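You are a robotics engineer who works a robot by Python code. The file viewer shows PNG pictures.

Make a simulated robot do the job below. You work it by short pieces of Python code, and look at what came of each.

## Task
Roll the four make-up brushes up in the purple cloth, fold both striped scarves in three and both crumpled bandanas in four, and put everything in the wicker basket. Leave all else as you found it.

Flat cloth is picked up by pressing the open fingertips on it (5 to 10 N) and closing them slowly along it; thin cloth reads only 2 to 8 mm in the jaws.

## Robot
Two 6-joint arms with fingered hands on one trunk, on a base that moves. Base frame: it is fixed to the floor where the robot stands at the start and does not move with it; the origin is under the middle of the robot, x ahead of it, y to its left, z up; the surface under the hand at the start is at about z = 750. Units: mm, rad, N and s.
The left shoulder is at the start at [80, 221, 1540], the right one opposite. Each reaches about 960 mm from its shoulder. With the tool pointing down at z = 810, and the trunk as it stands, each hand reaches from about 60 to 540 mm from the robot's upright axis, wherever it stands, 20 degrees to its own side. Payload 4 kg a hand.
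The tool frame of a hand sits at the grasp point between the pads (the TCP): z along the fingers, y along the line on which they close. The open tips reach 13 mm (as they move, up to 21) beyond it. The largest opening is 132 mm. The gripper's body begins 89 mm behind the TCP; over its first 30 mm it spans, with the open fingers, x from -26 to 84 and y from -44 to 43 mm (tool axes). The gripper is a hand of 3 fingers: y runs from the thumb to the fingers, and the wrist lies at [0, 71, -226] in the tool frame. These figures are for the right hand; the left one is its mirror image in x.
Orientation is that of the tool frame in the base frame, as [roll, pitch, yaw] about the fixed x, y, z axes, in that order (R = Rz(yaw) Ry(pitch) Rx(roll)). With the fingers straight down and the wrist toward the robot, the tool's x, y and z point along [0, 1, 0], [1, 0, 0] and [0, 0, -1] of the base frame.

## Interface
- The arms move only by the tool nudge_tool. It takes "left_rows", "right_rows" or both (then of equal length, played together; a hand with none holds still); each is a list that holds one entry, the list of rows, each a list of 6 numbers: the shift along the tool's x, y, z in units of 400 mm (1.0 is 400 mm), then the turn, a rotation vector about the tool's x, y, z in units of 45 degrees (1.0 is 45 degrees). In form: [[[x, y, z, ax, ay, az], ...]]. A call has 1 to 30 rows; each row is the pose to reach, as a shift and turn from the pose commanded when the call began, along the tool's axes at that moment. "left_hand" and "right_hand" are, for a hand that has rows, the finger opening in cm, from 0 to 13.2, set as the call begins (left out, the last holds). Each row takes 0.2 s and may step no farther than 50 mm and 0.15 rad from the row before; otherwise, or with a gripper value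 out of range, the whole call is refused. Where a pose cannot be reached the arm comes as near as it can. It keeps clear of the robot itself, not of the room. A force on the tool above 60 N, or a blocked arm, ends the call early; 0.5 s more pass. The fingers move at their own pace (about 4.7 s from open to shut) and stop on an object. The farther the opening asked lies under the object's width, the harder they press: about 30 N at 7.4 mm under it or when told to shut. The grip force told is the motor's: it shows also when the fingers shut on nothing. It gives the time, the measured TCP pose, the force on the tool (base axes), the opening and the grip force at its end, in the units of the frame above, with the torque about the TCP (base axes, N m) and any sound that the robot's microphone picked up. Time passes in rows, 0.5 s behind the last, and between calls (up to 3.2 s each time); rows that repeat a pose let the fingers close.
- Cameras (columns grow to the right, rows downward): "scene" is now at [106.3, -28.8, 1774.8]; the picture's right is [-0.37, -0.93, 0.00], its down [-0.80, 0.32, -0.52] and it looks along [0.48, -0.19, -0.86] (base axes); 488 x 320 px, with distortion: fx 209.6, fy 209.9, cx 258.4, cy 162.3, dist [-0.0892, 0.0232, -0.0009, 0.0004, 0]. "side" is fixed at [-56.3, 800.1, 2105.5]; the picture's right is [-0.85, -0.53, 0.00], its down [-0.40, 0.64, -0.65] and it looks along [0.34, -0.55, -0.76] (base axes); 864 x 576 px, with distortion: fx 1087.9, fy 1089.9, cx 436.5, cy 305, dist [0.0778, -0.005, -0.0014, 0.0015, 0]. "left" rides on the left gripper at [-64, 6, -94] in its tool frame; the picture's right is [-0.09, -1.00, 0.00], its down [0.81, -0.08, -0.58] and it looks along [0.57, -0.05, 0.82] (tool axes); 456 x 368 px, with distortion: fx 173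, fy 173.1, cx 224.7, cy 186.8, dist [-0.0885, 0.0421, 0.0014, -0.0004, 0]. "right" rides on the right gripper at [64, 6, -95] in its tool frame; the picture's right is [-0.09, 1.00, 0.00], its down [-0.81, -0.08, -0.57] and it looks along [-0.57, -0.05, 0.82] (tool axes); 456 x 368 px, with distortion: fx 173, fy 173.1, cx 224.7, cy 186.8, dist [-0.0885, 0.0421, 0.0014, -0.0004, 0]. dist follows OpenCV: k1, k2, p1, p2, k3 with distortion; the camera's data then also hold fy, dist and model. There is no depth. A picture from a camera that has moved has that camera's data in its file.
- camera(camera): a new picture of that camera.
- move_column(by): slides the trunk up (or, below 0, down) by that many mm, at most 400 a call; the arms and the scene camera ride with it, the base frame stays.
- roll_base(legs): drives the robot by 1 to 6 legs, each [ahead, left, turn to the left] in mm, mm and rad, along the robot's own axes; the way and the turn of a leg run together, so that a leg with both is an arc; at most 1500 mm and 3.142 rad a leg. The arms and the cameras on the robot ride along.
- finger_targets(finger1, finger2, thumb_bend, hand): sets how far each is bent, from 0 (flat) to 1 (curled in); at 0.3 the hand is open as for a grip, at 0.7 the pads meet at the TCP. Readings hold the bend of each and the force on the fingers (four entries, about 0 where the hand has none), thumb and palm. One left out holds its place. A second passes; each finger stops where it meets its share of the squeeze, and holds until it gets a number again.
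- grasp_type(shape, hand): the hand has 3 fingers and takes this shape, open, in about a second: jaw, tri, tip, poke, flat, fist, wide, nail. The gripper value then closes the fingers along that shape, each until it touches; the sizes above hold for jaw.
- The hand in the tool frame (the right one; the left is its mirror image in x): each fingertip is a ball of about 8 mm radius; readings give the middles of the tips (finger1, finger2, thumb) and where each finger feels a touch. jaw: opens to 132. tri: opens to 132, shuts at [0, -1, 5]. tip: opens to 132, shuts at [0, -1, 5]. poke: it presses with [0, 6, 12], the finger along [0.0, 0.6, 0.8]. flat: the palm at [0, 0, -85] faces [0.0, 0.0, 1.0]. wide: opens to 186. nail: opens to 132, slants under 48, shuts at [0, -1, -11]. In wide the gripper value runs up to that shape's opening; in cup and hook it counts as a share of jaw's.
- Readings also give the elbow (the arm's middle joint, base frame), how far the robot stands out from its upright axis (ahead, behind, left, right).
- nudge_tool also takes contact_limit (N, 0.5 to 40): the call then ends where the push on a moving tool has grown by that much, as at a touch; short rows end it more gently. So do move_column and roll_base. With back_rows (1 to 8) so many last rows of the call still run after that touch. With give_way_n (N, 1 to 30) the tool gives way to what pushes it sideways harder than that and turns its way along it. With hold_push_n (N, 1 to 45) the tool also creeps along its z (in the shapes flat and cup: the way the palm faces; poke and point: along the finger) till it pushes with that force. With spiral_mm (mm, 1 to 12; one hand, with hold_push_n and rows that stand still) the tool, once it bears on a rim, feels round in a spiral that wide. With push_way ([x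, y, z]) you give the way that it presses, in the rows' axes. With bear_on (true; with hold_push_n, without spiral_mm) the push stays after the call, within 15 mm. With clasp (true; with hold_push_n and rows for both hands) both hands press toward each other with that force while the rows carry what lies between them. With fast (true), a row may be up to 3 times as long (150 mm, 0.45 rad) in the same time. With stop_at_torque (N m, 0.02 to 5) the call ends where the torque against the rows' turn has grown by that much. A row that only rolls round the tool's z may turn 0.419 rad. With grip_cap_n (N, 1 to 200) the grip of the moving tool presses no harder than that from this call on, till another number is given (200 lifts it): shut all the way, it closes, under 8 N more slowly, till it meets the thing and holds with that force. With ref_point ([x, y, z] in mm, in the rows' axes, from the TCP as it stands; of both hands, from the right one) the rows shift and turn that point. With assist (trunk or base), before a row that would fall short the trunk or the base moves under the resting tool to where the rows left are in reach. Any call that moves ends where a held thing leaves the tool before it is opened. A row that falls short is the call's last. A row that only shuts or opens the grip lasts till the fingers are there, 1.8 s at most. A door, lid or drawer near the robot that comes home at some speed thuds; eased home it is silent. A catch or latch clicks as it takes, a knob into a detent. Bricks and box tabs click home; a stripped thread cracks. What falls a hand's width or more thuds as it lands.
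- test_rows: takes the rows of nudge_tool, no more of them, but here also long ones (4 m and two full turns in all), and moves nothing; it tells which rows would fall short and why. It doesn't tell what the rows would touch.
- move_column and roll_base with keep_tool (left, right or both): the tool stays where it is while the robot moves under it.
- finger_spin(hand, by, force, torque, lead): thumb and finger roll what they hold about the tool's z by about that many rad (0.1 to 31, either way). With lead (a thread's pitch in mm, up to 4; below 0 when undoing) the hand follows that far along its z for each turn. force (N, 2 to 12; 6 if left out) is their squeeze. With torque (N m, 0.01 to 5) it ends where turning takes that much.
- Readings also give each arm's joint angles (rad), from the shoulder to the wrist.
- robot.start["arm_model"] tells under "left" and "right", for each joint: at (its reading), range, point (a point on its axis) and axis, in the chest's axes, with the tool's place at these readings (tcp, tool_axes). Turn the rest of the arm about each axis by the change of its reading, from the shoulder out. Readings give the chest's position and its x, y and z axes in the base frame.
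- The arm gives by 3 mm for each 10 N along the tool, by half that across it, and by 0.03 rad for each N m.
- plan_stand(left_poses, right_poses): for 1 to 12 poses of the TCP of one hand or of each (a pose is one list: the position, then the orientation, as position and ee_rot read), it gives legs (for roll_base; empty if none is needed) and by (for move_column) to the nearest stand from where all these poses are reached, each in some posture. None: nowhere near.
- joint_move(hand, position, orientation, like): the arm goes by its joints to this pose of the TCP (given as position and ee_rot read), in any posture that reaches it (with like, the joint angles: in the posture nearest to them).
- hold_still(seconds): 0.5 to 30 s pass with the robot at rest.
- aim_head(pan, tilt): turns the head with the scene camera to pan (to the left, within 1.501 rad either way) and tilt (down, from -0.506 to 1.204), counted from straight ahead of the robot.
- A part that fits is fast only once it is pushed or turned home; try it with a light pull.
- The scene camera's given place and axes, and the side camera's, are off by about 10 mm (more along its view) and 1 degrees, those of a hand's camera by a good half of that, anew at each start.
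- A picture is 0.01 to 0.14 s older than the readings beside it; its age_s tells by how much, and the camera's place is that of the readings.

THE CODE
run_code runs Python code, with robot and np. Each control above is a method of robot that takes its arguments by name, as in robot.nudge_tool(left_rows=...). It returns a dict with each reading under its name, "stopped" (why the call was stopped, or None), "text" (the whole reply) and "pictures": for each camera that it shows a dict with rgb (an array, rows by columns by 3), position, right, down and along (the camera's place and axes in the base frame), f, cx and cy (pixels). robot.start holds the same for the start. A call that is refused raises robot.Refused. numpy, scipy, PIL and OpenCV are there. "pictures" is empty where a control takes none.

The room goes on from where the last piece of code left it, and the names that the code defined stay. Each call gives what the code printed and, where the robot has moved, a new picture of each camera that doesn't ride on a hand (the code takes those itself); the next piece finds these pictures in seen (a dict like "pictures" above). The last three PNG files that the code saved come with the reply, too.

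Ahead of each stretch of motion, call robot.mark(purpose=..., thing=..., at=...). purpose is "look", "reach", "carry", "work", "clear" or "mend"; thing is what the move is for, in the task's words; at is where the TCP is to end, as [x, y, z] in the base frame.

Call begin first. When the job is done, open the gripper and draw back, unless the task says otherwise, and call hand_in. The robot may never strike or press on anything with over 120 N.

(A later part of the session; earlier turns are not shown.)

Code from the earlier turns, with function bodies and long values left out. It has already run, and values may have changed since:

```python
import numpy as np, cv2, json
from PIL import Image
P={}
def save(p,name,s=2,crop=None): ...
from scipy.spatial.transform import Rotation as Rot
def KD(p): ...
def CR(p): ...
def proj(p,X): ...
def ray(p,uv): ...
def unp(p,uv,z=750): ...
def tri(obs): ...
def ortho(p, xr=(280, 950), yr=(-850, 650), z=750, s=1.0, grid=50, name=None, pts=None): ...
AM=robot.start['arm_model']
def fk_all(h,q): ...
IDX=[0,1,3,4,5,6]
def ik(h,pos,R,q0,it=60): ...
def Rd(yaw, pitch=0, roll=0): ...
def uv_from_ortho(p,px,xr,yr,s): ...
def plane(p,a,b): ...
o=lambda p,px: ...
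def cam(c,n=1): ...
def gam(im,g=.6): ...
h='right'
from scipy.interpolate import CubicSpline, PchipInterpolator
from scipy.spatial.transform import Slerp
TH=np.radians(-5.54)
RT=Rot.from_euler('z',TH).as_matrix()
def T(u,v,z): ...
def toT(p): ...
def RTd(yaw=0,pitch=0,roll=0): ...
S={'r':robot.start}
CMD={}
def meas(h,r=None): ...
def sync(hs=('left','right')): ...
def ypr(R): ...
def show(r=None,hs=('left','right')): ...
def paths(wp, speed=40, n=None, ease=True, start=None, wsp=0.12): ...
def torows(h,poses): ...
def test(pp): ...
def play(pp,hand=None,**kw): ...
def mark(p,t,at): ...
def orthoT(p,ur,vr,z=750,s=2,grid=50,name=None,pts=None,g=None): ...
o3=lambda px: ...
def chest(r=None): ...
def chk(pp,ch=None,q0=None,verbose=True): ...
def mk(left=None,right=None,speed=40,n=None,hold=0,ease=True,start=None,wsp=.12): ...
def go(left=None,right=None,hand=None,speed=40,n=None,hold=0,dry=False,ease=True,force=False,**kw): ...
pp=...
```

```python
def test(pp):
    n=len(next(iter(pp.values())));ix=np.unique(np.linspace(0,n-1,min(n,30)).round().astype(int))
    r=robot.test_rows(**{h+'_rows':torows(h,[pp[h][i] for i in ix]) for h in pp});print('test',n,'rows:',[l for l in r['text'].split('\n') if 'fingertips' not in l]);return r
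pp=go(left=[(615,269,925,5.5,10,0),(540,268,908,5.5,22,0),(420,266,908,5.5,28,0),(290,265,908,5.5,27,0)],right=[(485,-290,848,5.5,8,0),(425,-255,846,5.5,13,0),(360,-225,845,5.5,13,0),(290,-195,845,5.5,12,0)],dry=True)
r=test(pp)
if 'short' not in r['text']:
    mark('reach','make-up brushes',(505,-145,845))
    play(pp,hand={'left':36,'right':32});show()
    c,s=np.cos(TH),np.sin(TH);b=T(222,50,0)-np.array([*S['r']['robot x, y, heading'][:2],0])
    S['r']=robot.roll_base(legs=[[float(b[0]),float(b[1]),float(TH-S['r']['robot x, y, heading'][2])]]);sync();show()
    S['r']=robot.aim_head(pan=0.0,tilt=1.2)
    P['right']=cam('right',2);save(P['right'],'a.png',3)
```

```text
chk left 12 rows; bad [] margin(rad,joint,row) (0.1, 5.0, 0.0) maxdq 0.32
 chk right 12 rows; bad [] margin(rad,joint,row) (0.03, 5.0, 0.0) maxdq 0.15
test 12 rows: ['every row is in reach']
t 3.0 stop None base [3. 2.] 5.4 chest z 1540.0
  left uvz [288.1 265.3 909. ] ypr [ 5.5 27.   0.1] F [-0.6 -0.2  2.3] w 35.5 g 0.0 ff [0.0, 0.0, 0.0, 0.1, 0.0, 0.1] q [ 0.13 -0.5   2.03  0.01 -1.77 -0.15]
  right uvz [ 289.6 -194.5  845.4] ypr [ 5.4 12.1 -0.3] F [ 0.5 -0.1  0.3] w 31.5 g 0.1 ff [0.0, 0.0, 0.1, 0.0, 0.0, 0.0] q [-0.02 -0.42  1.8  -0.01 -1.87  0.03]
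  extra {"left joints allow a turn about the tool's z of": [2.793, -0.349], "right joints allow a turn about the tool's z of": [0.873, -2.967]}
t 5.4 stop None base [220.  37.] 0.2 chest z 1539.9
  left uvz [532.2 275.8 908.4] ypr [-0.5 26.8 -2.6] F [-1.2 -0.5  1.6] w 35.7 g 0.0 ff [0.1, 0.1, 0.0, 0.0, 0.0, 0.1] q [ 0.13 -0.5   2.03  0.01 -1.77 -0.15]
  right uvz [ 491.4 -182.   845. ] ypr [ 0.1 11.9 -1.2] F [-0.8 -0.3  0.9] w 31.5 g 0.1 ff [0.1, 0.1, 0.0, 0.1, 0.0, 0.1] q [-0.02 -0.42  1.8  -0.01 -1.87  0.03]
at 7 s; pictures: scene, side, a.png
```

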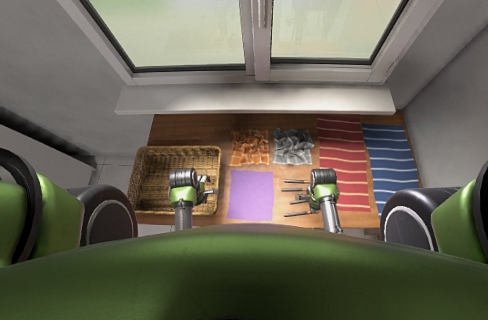

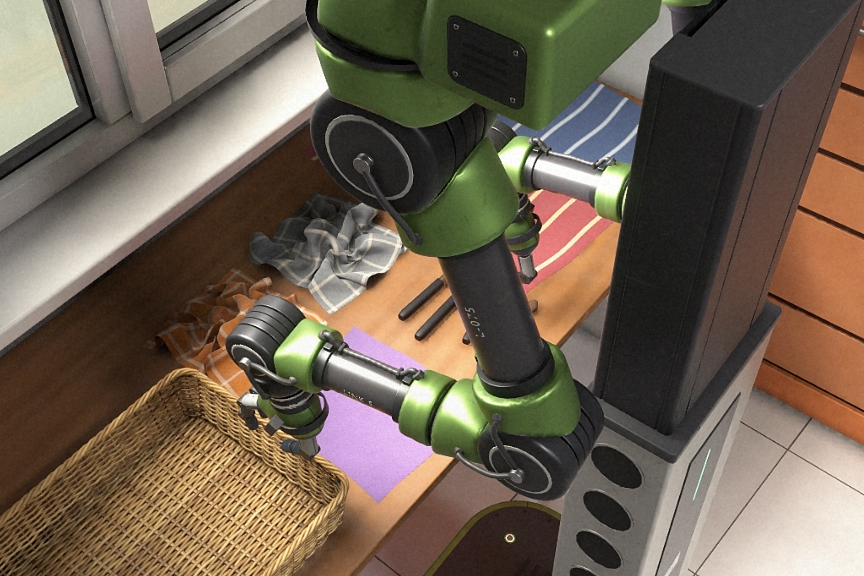

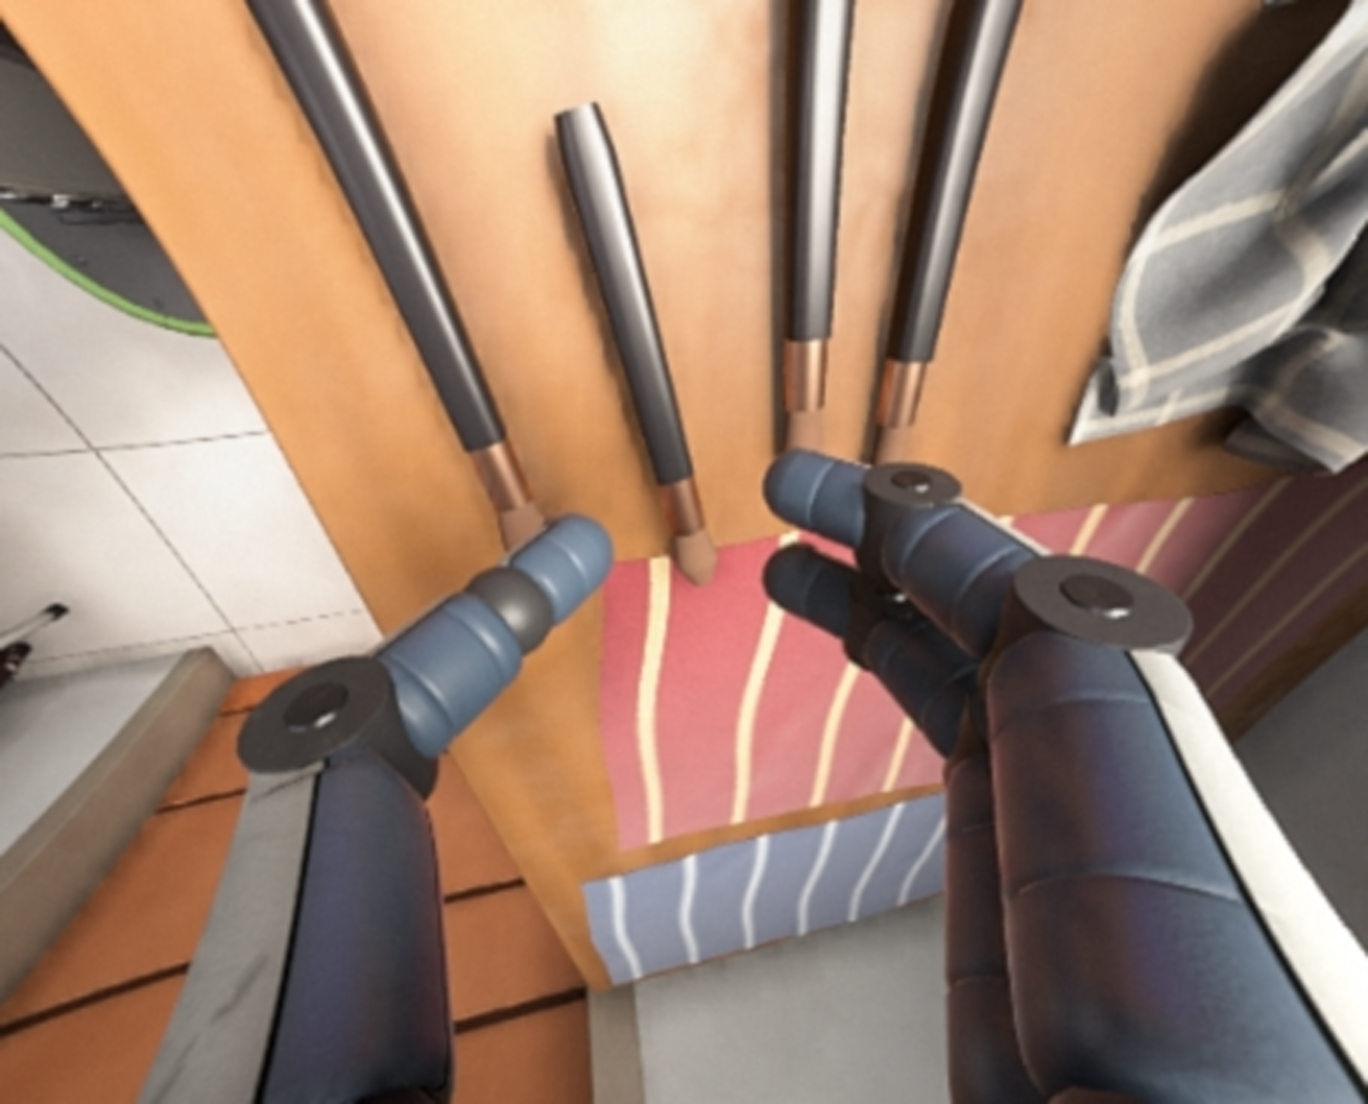

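```python
R0pic=robot.camera(camera='right')['pictures']['right']
def tips(h,r=None):
    r=r or S['r'];p,R=meas(h,r);return np.array(r[h+'_fingertips'])@R.T+p
def drawtips(p,h,s=3,name='a.png',crop=None,g=.8):
    im=cv2.resize(gam(p['rgb'],g),None,fx=s,fy=s,interpolation=cv2.INTER_CUBIC)
    for t in tips(h):
        d=t-p['position'];d/=np.linalg.norm(d);a=np.cross(d,[1,0,0.]);a/=np.linalg.norm(a);b=np.cross(d,a)
        c=[t+8*(np.cos(k)*a+np.sin(k)*b) for k in np.linspace(0,6.28,24)]
        cv2.polylines(im,[((proj(p,c)+.5)*s).astype(np.int32)],True,(0,255,0),1)
    if crop: im=im[crop[1]*s:crop[3]*s,crop[0]*s:crop[2]*s]
    Image.fromarray(im).save(name)
print(S['r']['right_fingertips'],S['r']['left_fingertips'])
drawtips(P['right'],'right',6,'a.png',(140,120,340,260))
orthoT(P['right'],(380,720),(-320,-40),z=757,s=4,grid=20,name='b.png')
P['scene']=cam('scene',4)
orthoT(P['scene'],(350,1050),(-850,680),s=1.1,name='c.png',g=.8)
```

```text
[[12.3, 24.0, 4.3], [-12.7, 23.6, 5.5], [0.0, -24.5, 4.5]] [[-12.4, 26.7, 4.8], [11.9, 26.4, 5.2], [-0.4, -27.6, 3.8]]
at 7 s; pictures: a.png, b.png, c.png
```

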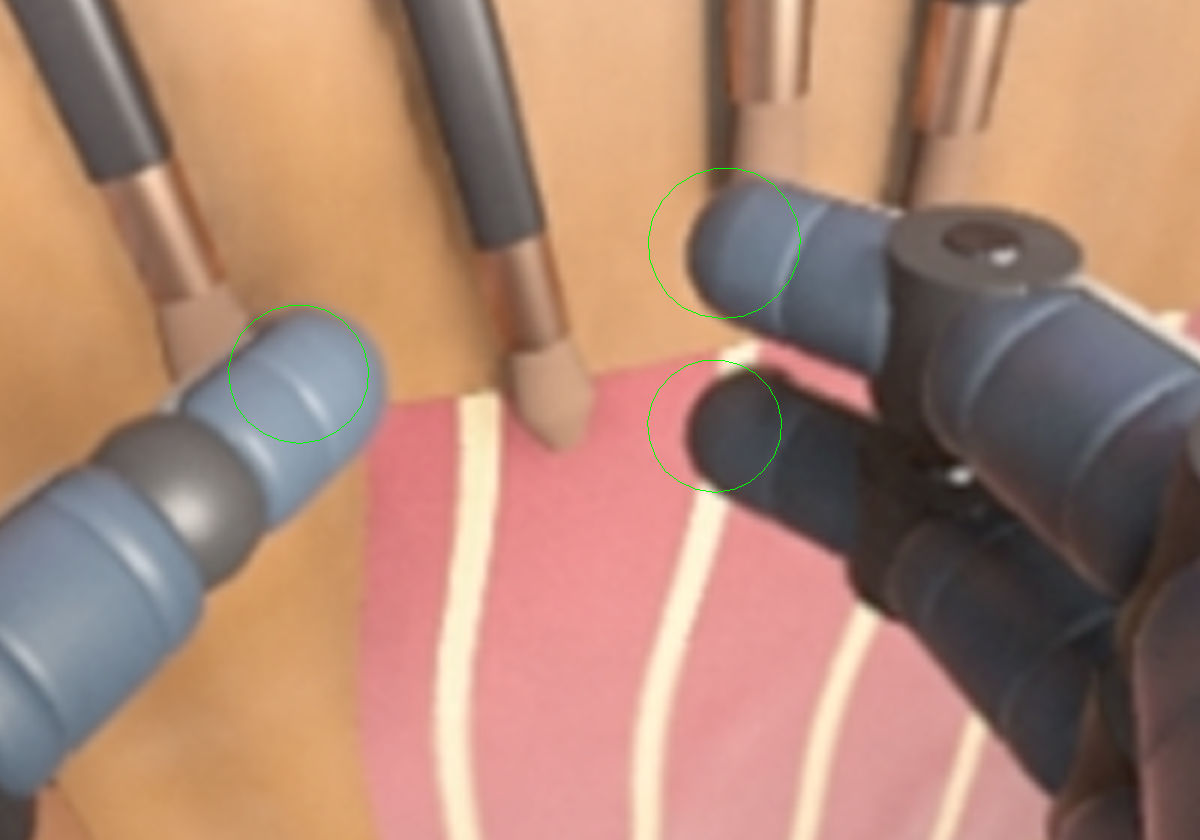

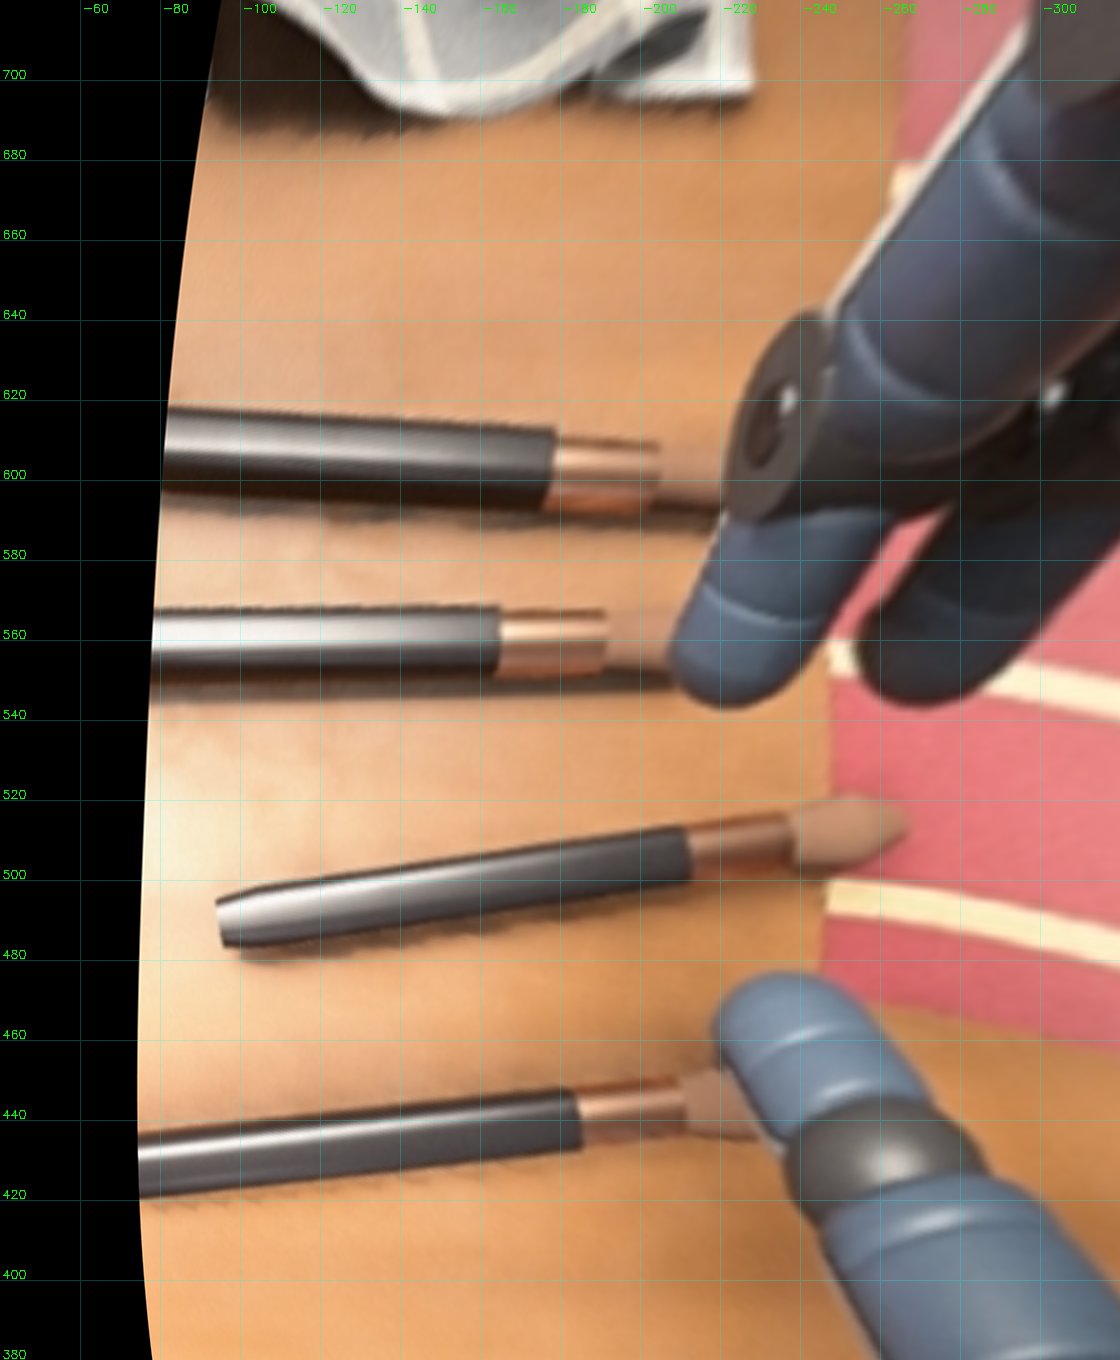

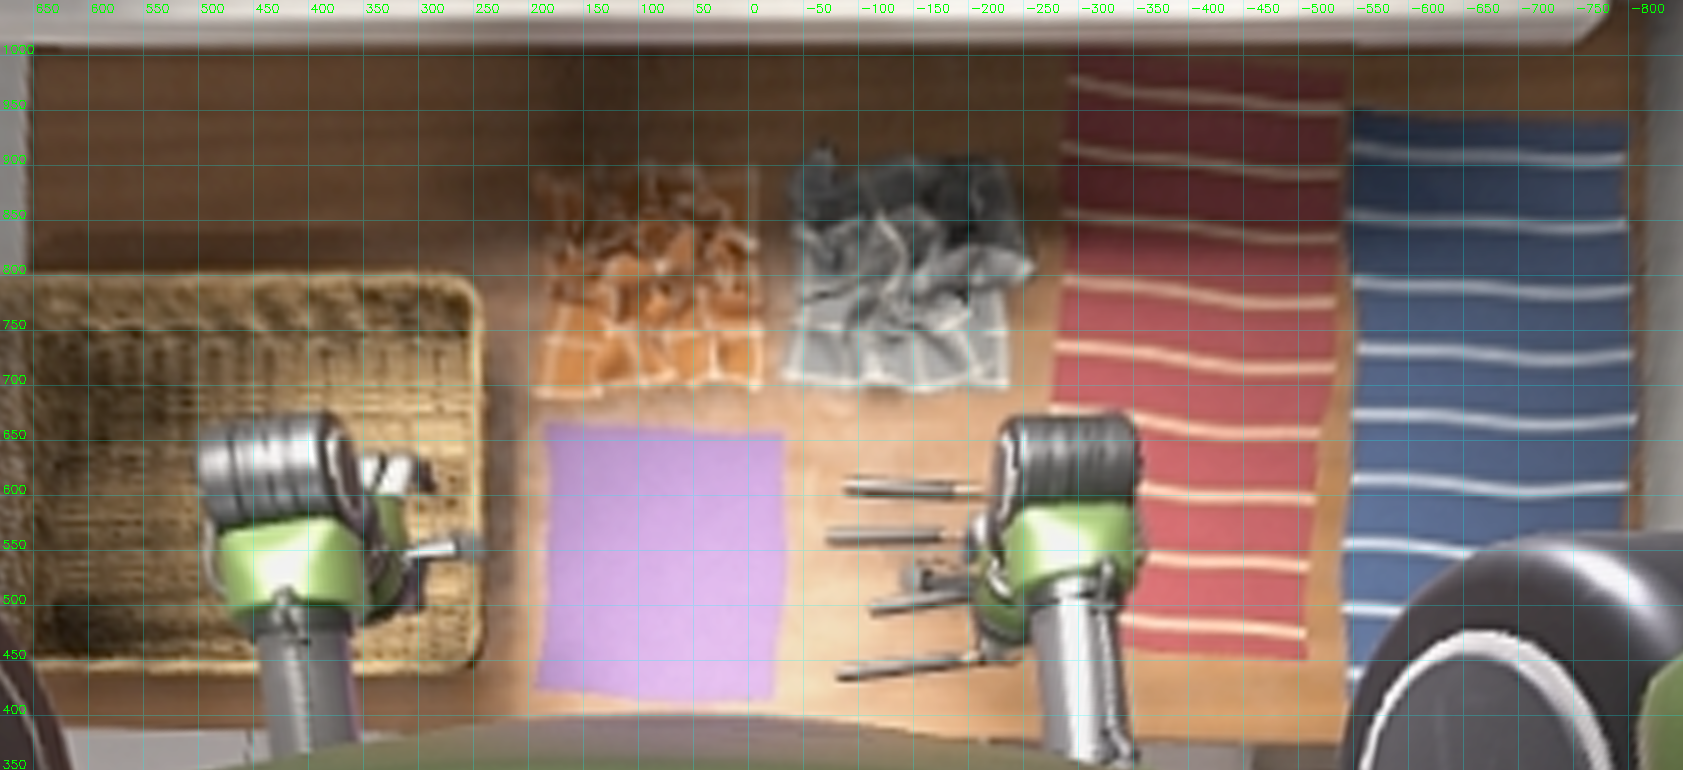

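```python
COR={'right':np.array([0.8,-3.0,0]),'left':np.zeros(3)}
def hc(h,n=1):
    p=cam(h,n);p['position0']=p['position'].copy();p['position']=p['position']+meas(h)[1]@COR[h];p['tool']=meas(h);P[h]=p;return p
mark('reach','make-up brush',(499,-179,764))
go(right=[(498,-180,800,6,2,0),(499,-179,784,8.4,0,0)],speed=30);show(hs=['right'])
p=hc('right');drawtips(p,'right',3,'a.png')
orthoT(p,(400,640),(-300,-80),z=757,s=4,grid=20,name='b.png',pts=toT(tips('right')))
```

```text
t 8.0 stop None base [220.  37.] 0.2 chest z 1540.0
  right uvz [ 497.  -179.   784.3] ypr [ 8.5 -0.1 -0. ] F [-0.7 -0.4  0. ] w 31.5 g 0.1 ff [0.0, 0.0, 0.0, 0.0, 0.1, 0.0] q [-0.05 -0.21  1.42 -0.07 -1.91 -0.1 ]
  extra {"right joints allow a turn about the tool's z of": [1.92, -2.793]}
at 8 s; pictures: scene, side, a.png, b.png
```

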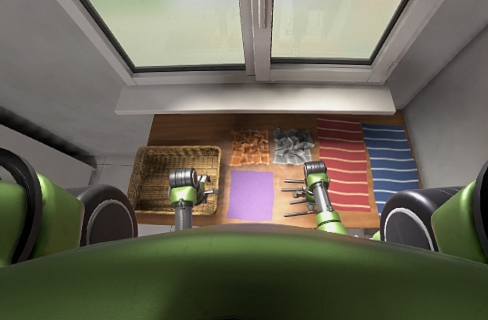

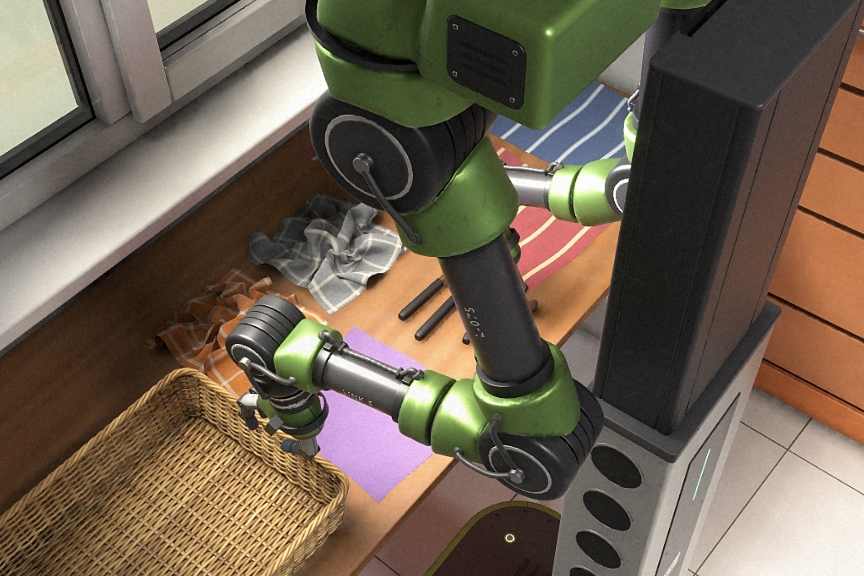

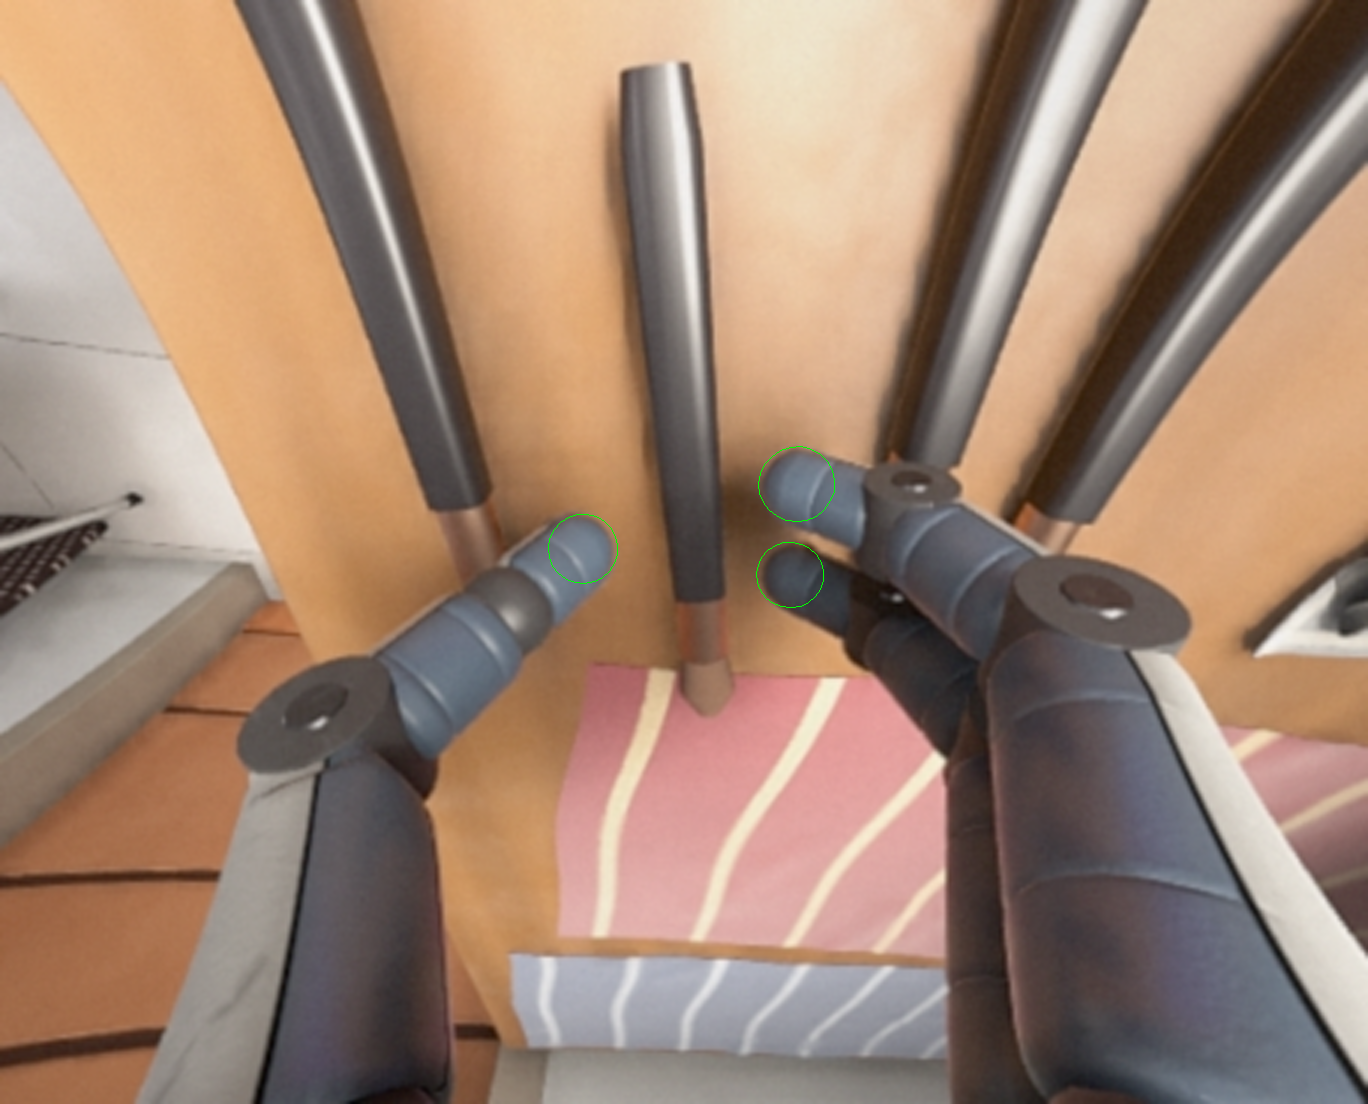

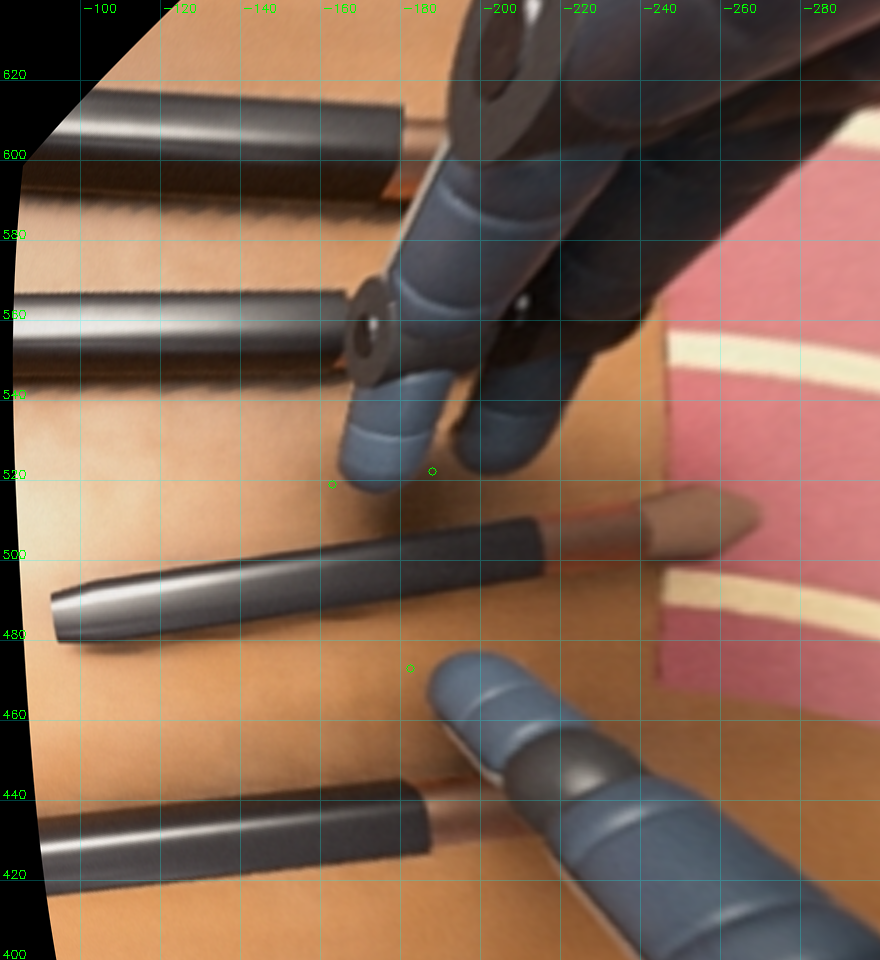

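```python
go(right=[(500,-179,757,8.4,0,0)],n=9,ease=False,contact_limit=3);show(hs=['right']);print(S['r']['text'][-400:])
```

```text
STOPPED stopped in row 9 (right hand): the force on the tool changed by as much as was asked; the commanded pose now lies on the row's line, as far along as the tool got
t 10.2 stop stopped in row 9 (right hand): the force on the tool changed by as much as was asked; the commanded pose now lies on the row's line, as far along as the tool got base [220.  37.] 0.2 chest z 1539.9
  right uvz [ 498.7 -178.9  764.6] ypr [ 8.5 -0.  -0. ] F [-0.4  0.1  2. ] w 31.7 g 0.0 ff [0.6, 0.7, 0.0, 0.1, 0.3, 0.1] q [-0.05 -0.18  1.33 -0.06 -1.85 -0.09]
  extra {'right_touch': [[11.8, 23.2, 15.6], [-10.7, 22.5, 14.7], [-0.7, -27.2, 14.9]], "right joints allow a turn about the tool's z of": [2.094, -2.793], 'stopped in row 9 (right hand)': "the force on the tool changed by as much as was asked; the commanded pose now lies on the row's line, as far along as the tool got"}
ot x, y, heading: [222.4, 15.6, -0.094]
stands out: [410.0, 290.0, 300.0, 300.0]
chest position: [223.5, 16.7, 1539.9]
chest axes: [[0.9957, -0.0924, -0.0008], [0.0924, 0.9957, 0.0001], [0.0008, -0.0001, 1.0]]
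head pan, tilt: [0.0, 1.199]
stopped in row 9 (right hand): the force on the tool changed by as much as was asked; the commanded pose now lies on the row's line, as far along as the tool got
at 10 s; pictures: scene, side
```

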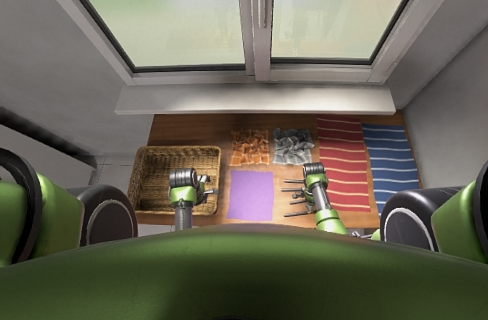

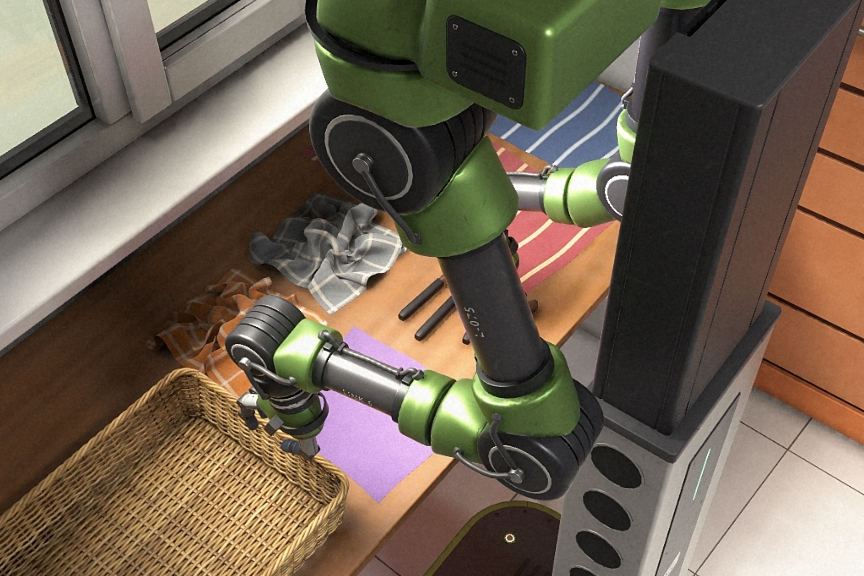

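```python
def show(r=None,hs=('left','right')):
    r=r or S['r']
    print('t',r['t'],'stop',(r['stopped'] or '')[:110],'base',np.round(toT([*r['robot x, y, heading'][:2],0])[:2]),round(np.degrees(r['robot x, y, heading'][2]-TH),1),'chest z',r['chest position'][2])
    for h in hs:
        p,R=meas(h,r)
        print(' ',h,'uvz',np.round(toT(p),1),'ypr',ypr(R),'F',np.round(toT(r[h+'_contact_force']),1),'w',r[h+'_grip_width'],'g',r[h+'_grasp_force'],'ff',r[h+'_finger forces'],'q',np.round(r[h+'_joint angles'],2)[IDX])
    ex={k:v for k,v in r.items() if k not in robot.start and 'allow a turn' not in k and 'stopped in' not in k}
    if ex: print('  extra',ex)
go(right=[(499,-179,765,8.4,0,0)],n=2,hold=3,hand={'right':6},grip_cap_n=8);show(hs=['right'])
if 10<S['r']['right_grip_width']<18:
    mark('carry','make-up brush',(519,91,767))
    go(right=[(499,-177,790,8,0,0),(505,-100,800,5,3,0),(517,60,796,1,2,0),(519,91,784,1,0,0)]);show(hs=['right'])
    p=hc('right');drawtips(p,'right',3,'a.png')
    orthoT(p,(380,700),(-60,240),z=751,s=3,grid=20,name='b.png',pts=toT(tips('right')))
```

```text
t 11.3 stop  base [220.  37.] 0.2 chest z 1539.9
  right uvz [ 499.3 -178.9  764.9] ypr [ 8.5 -0.1 -0. ] F [-0.5  0.2 -0.1] w 14.7 g 8.3 ff [3.0, 3.2, 0.0, 0.1, 6.3, 0.1] q [-0.05 -0.18  1.33 -0.06 -1.85 -0.09]
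  extra {'left_mean force': [-0.94, -0.29, 1.95], 'right_mean force': [-0.57, 0.32, 0.11], 'right_touch': [[12.2, 6.8, 4.4], [-11.6, 7.7, 4.7], [-0.2, -6.3, 3.4]]}
t 13.7 stop  base [220.  37.] 0.2 chest z 1540.0
  right uvz [520.   91.3 783.9] ypr [ 1.  -0.  -0.1] F [-0.3 -0.6 -0.4] w 14.7 g 7.3 ff [3.1, 3.2, 0.1, 0.0, 6.3, 0.0] q [-0.76  0.16  1.02  0.45 -1.72  0.68]
  extra {'right_touch': [[12.1, 8.0, 5.1], [-12.0, 8.2, 5.2], [-0.2, -7.7, 3.2]]}
at 14 s; pictures: scene, side, a.png, b.png
```

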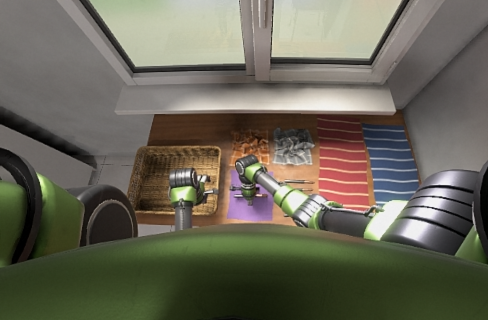

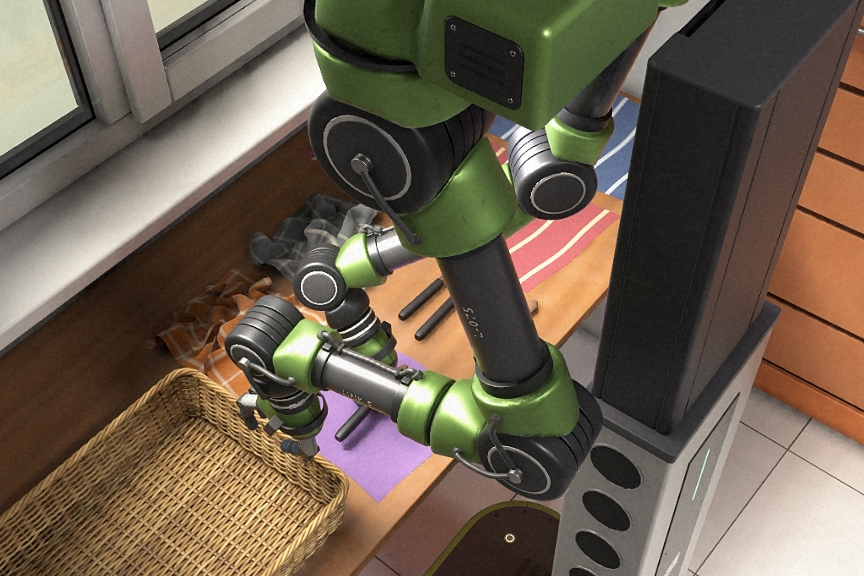

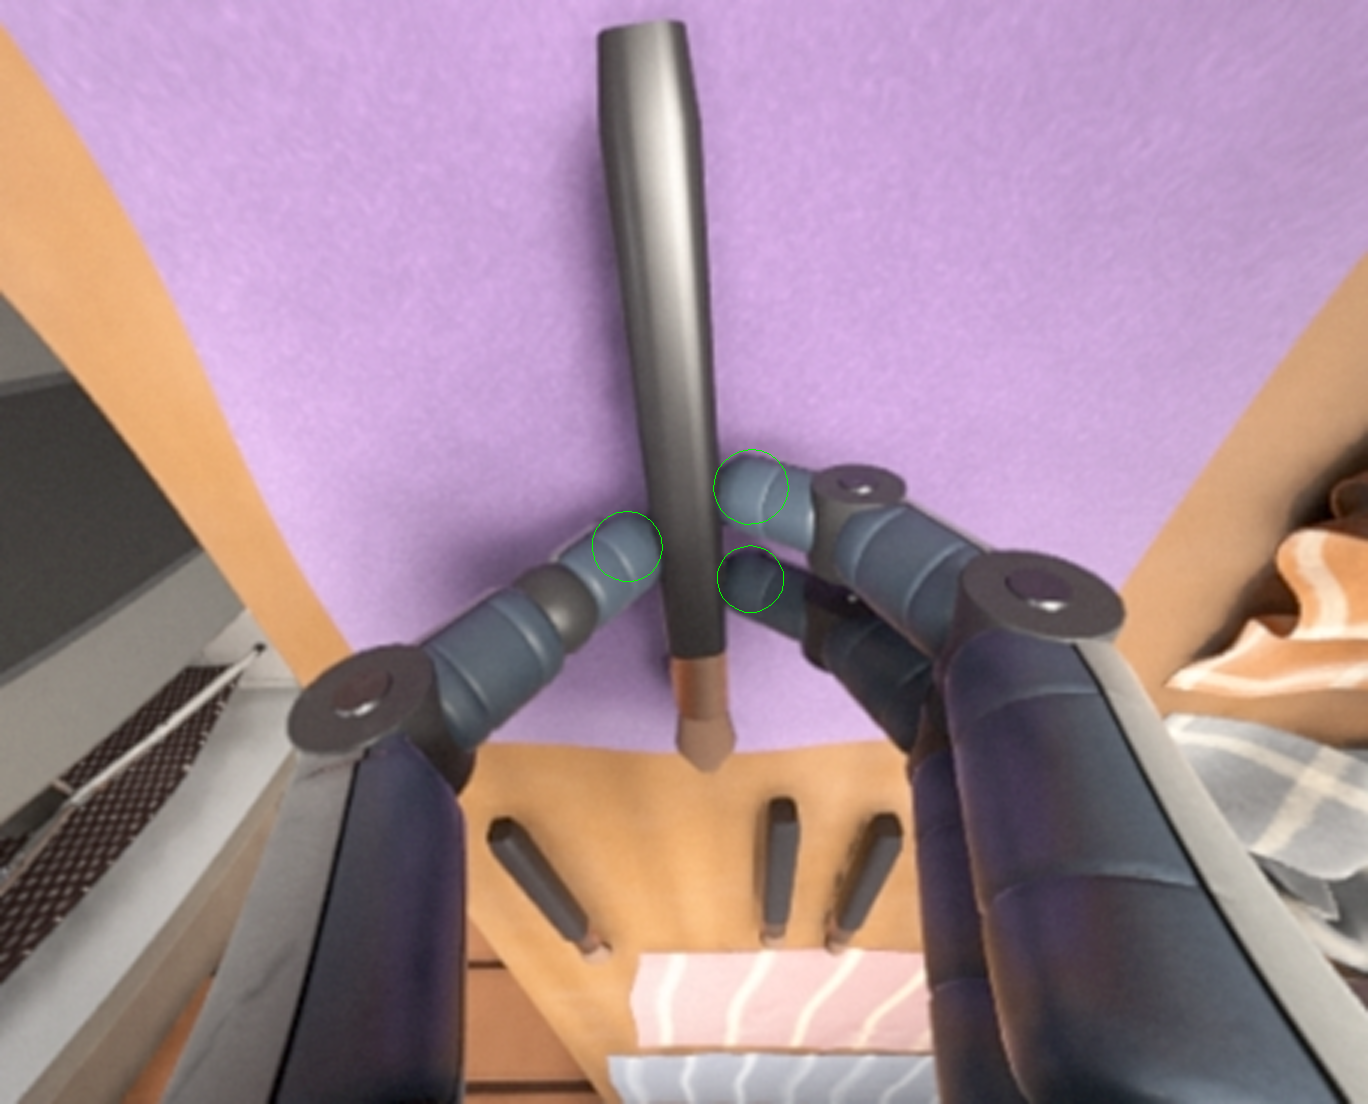

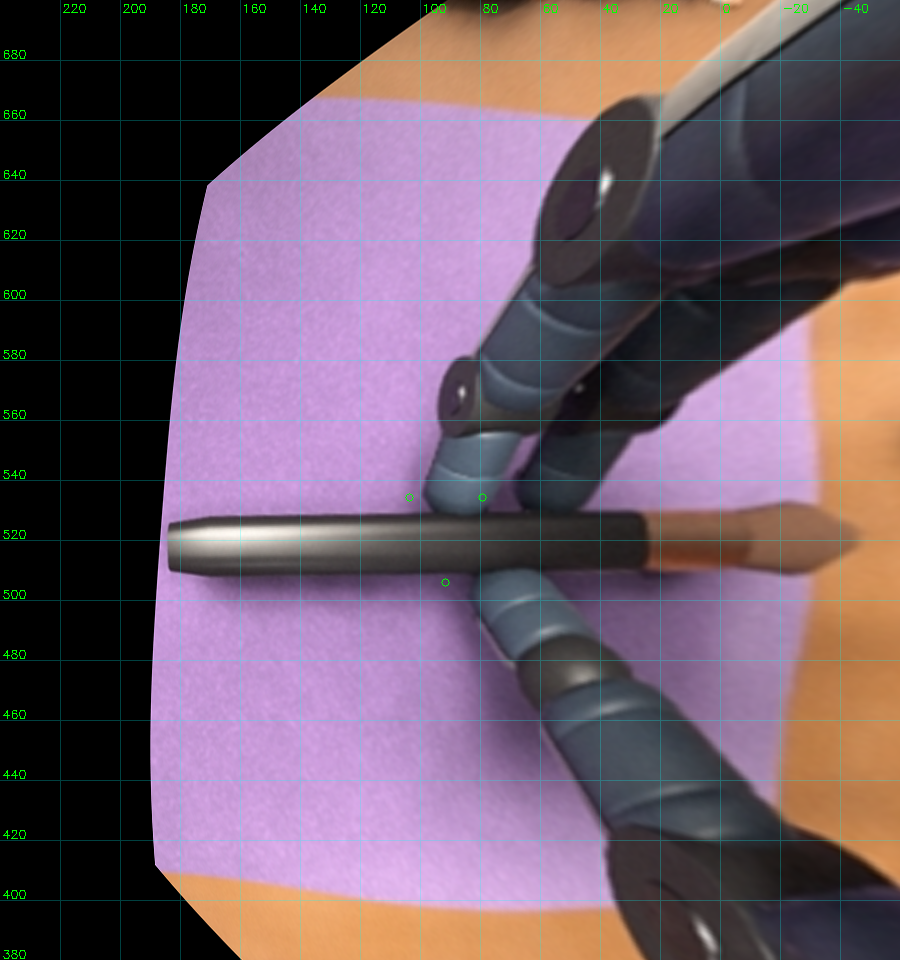

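```python
from scipy.optimize import least_squares
pD=P['right'];pt,Rt=pD['tool']
c0=Rt.T@(pD['position0']-pt);C0=CR(pD)@Rt   # rows: right,down,along in tool axes
print(c0,C0)
def mkcam(tool,x,h='right',base=None):
    p,R=tool;c,C=base or (c0,C0)
    Cn=C@Rot.from_rotvec(x[3:6]).as_matrix().T@R.T
    return dict(position=p+R@(c+x[:3]),right=Cn[0],down=Cn[1],along=Cn[2],f=173.,fy=173.1,cx=224.7,cy=186.8,dist=pD['dist'])
tA=meas('right',robot.start);RB=CR(R0pic).T@C0;tB=(R0pic['position']-RB@c0,RB);tC=(T(497,-179,784.3),RTd(8.5,-.1,0));tD=pD['tool']
k3=lambda a:(np.array(a)+.5)/3-.5;k2=lambda a:(np.array(a)+.5)/2-.5;k5=lambda a:np.array([100,0])+(np.array(a)+.5)/5-.5
F={'redNL':[(tA,k5((428,354))),(tC,k3((594,662))),(tD,k3((638,953)))],
's1':[(tA,k5((556,361))),(tB,k3((659,557))),(tC,k3((661,669))),(tD,k3((676,953)))],
's2':[(tA,k5((868,369))),(tC,k3((832,678))),(tD,k3((763,953)))],
'redNR':[(tA,k2((372,480))),(tB,k3((619,849))),(tC,k3((560,935))),(tD,k3((636,1043)))],
'blueNL':[(tA,k2((342,505))),(tB,k3((584,883))),(tC,k3((511,953))),(tD,k3((609,1055)))],
'gray':[(tB,k3((1069,443))),(tC,k3((1253,654)))],
'b2tail':[(tB,k3((578,109))),(tC,k3((656,68)))],
'b2tip':[(tA,k5((643,440))),(tB,k3((703,582))),(tC,k3((710,715)))]}
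I=(np.zeros(3),np.eye(3))
TP=[((0,-74.6,5),k2((238,385))),((12,74.3,5),k2((698,316))),((-12,74.3,5),k2((676,376))),
((0,-24.3,5),(140+317/6-.5,120+379/6-.5)),((12,23.8,5),(140+757/6-.5,120+253/6-.5)),((-12,23.8,5),(140+752/6-.5,120+432/6-.5))]
names=list(F);X0=np.array([tri([(mkcam(t,np.zeros(6)),uv) for t,uv in F[n]])[0] for n in names])
def res(v):
    x=v[:6];X=v[6:].reshape(-1,3);r=[x[:3]/5,x[3:]/.012]
    for n,Xi in zip(names,X):
        for t,uv in F[n]: r.append((proj(mkcam(t,x),Xi)[0]-uv)/.6)
        if n in('redNL','s1','s2','redNR','blueNL'): r.append([(Xi[2]-751.5)/1.])
    for q,uv in TP: r.append((proj(mkcam(I,x),q)[0]-uv)/1.3)
    return np.concatenate(r)
so=least_squares(res,np.r_[np.zeros(6),X0.ravel()]);print(so.x[:3].round(1),np.degrees(so.x[3:6]).round(2),so.cost,np.abs(so.fun).max())
for n,Xi in zip(names,so.x[6:].reshape(-1,3)): print(n,toT(Xi).round(1))
CAL={'right':so.x[:6].copy(),'left':np.zeros(6)};HIST=[]
def hc(h,n=1):
    p=cam(h,n);tool=meas(h);pt,Rt=tool
    q=mkcam(tool,CAL[h],h,(Rt.T@(p['position']-pt),CR(p)@Rt));q['rgb']=p['rgb'];q['tool']=tool;q['raw']=p;q['tips']=S['r'][h+'_fingertips'];q['hand']=h;P[h]=q;HIST.append(q);return q
p=hc('right');orthoT(p,(380,700),(-60,240),z=751.5,s=3,grid=20,name='b.png',pts=toT(tips('right')))
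p=hc('left');drawtips(p,'left',3,'a.png')
```

```text
[ 63.36422533   5.77645547 -95.42928016] [[-9.31962066e-02  9.95647366e-01 -8.88890769e-04]
 [-8.14680382e-01 -7.67702138e-02 -5.74806236e-01]
 [-5.72372555e-01 -5.28455989e-02  8.18289069e-01]]
[-1.8 -2.6  6.4] [ 0.19 -0.04 -0.38] 15.527137775940801 2.4622489836295576
redNL [ 470.5 -247.1  751.1]
s1 [ 494.3 -248.3  751.4]
s2 [ 552.9 -248.7  752. ]
redNR [ 440.9 -495.3  750.9]
blueNL [ 407.1 -533.5  751.1]
gray [ 688.7 -224.8  755.6]
b2tail [486.6 -99.2 766.2]
b2tip [ 511.2 -261.   759.1]
at 14 s; pictures: b.png, a.png
```

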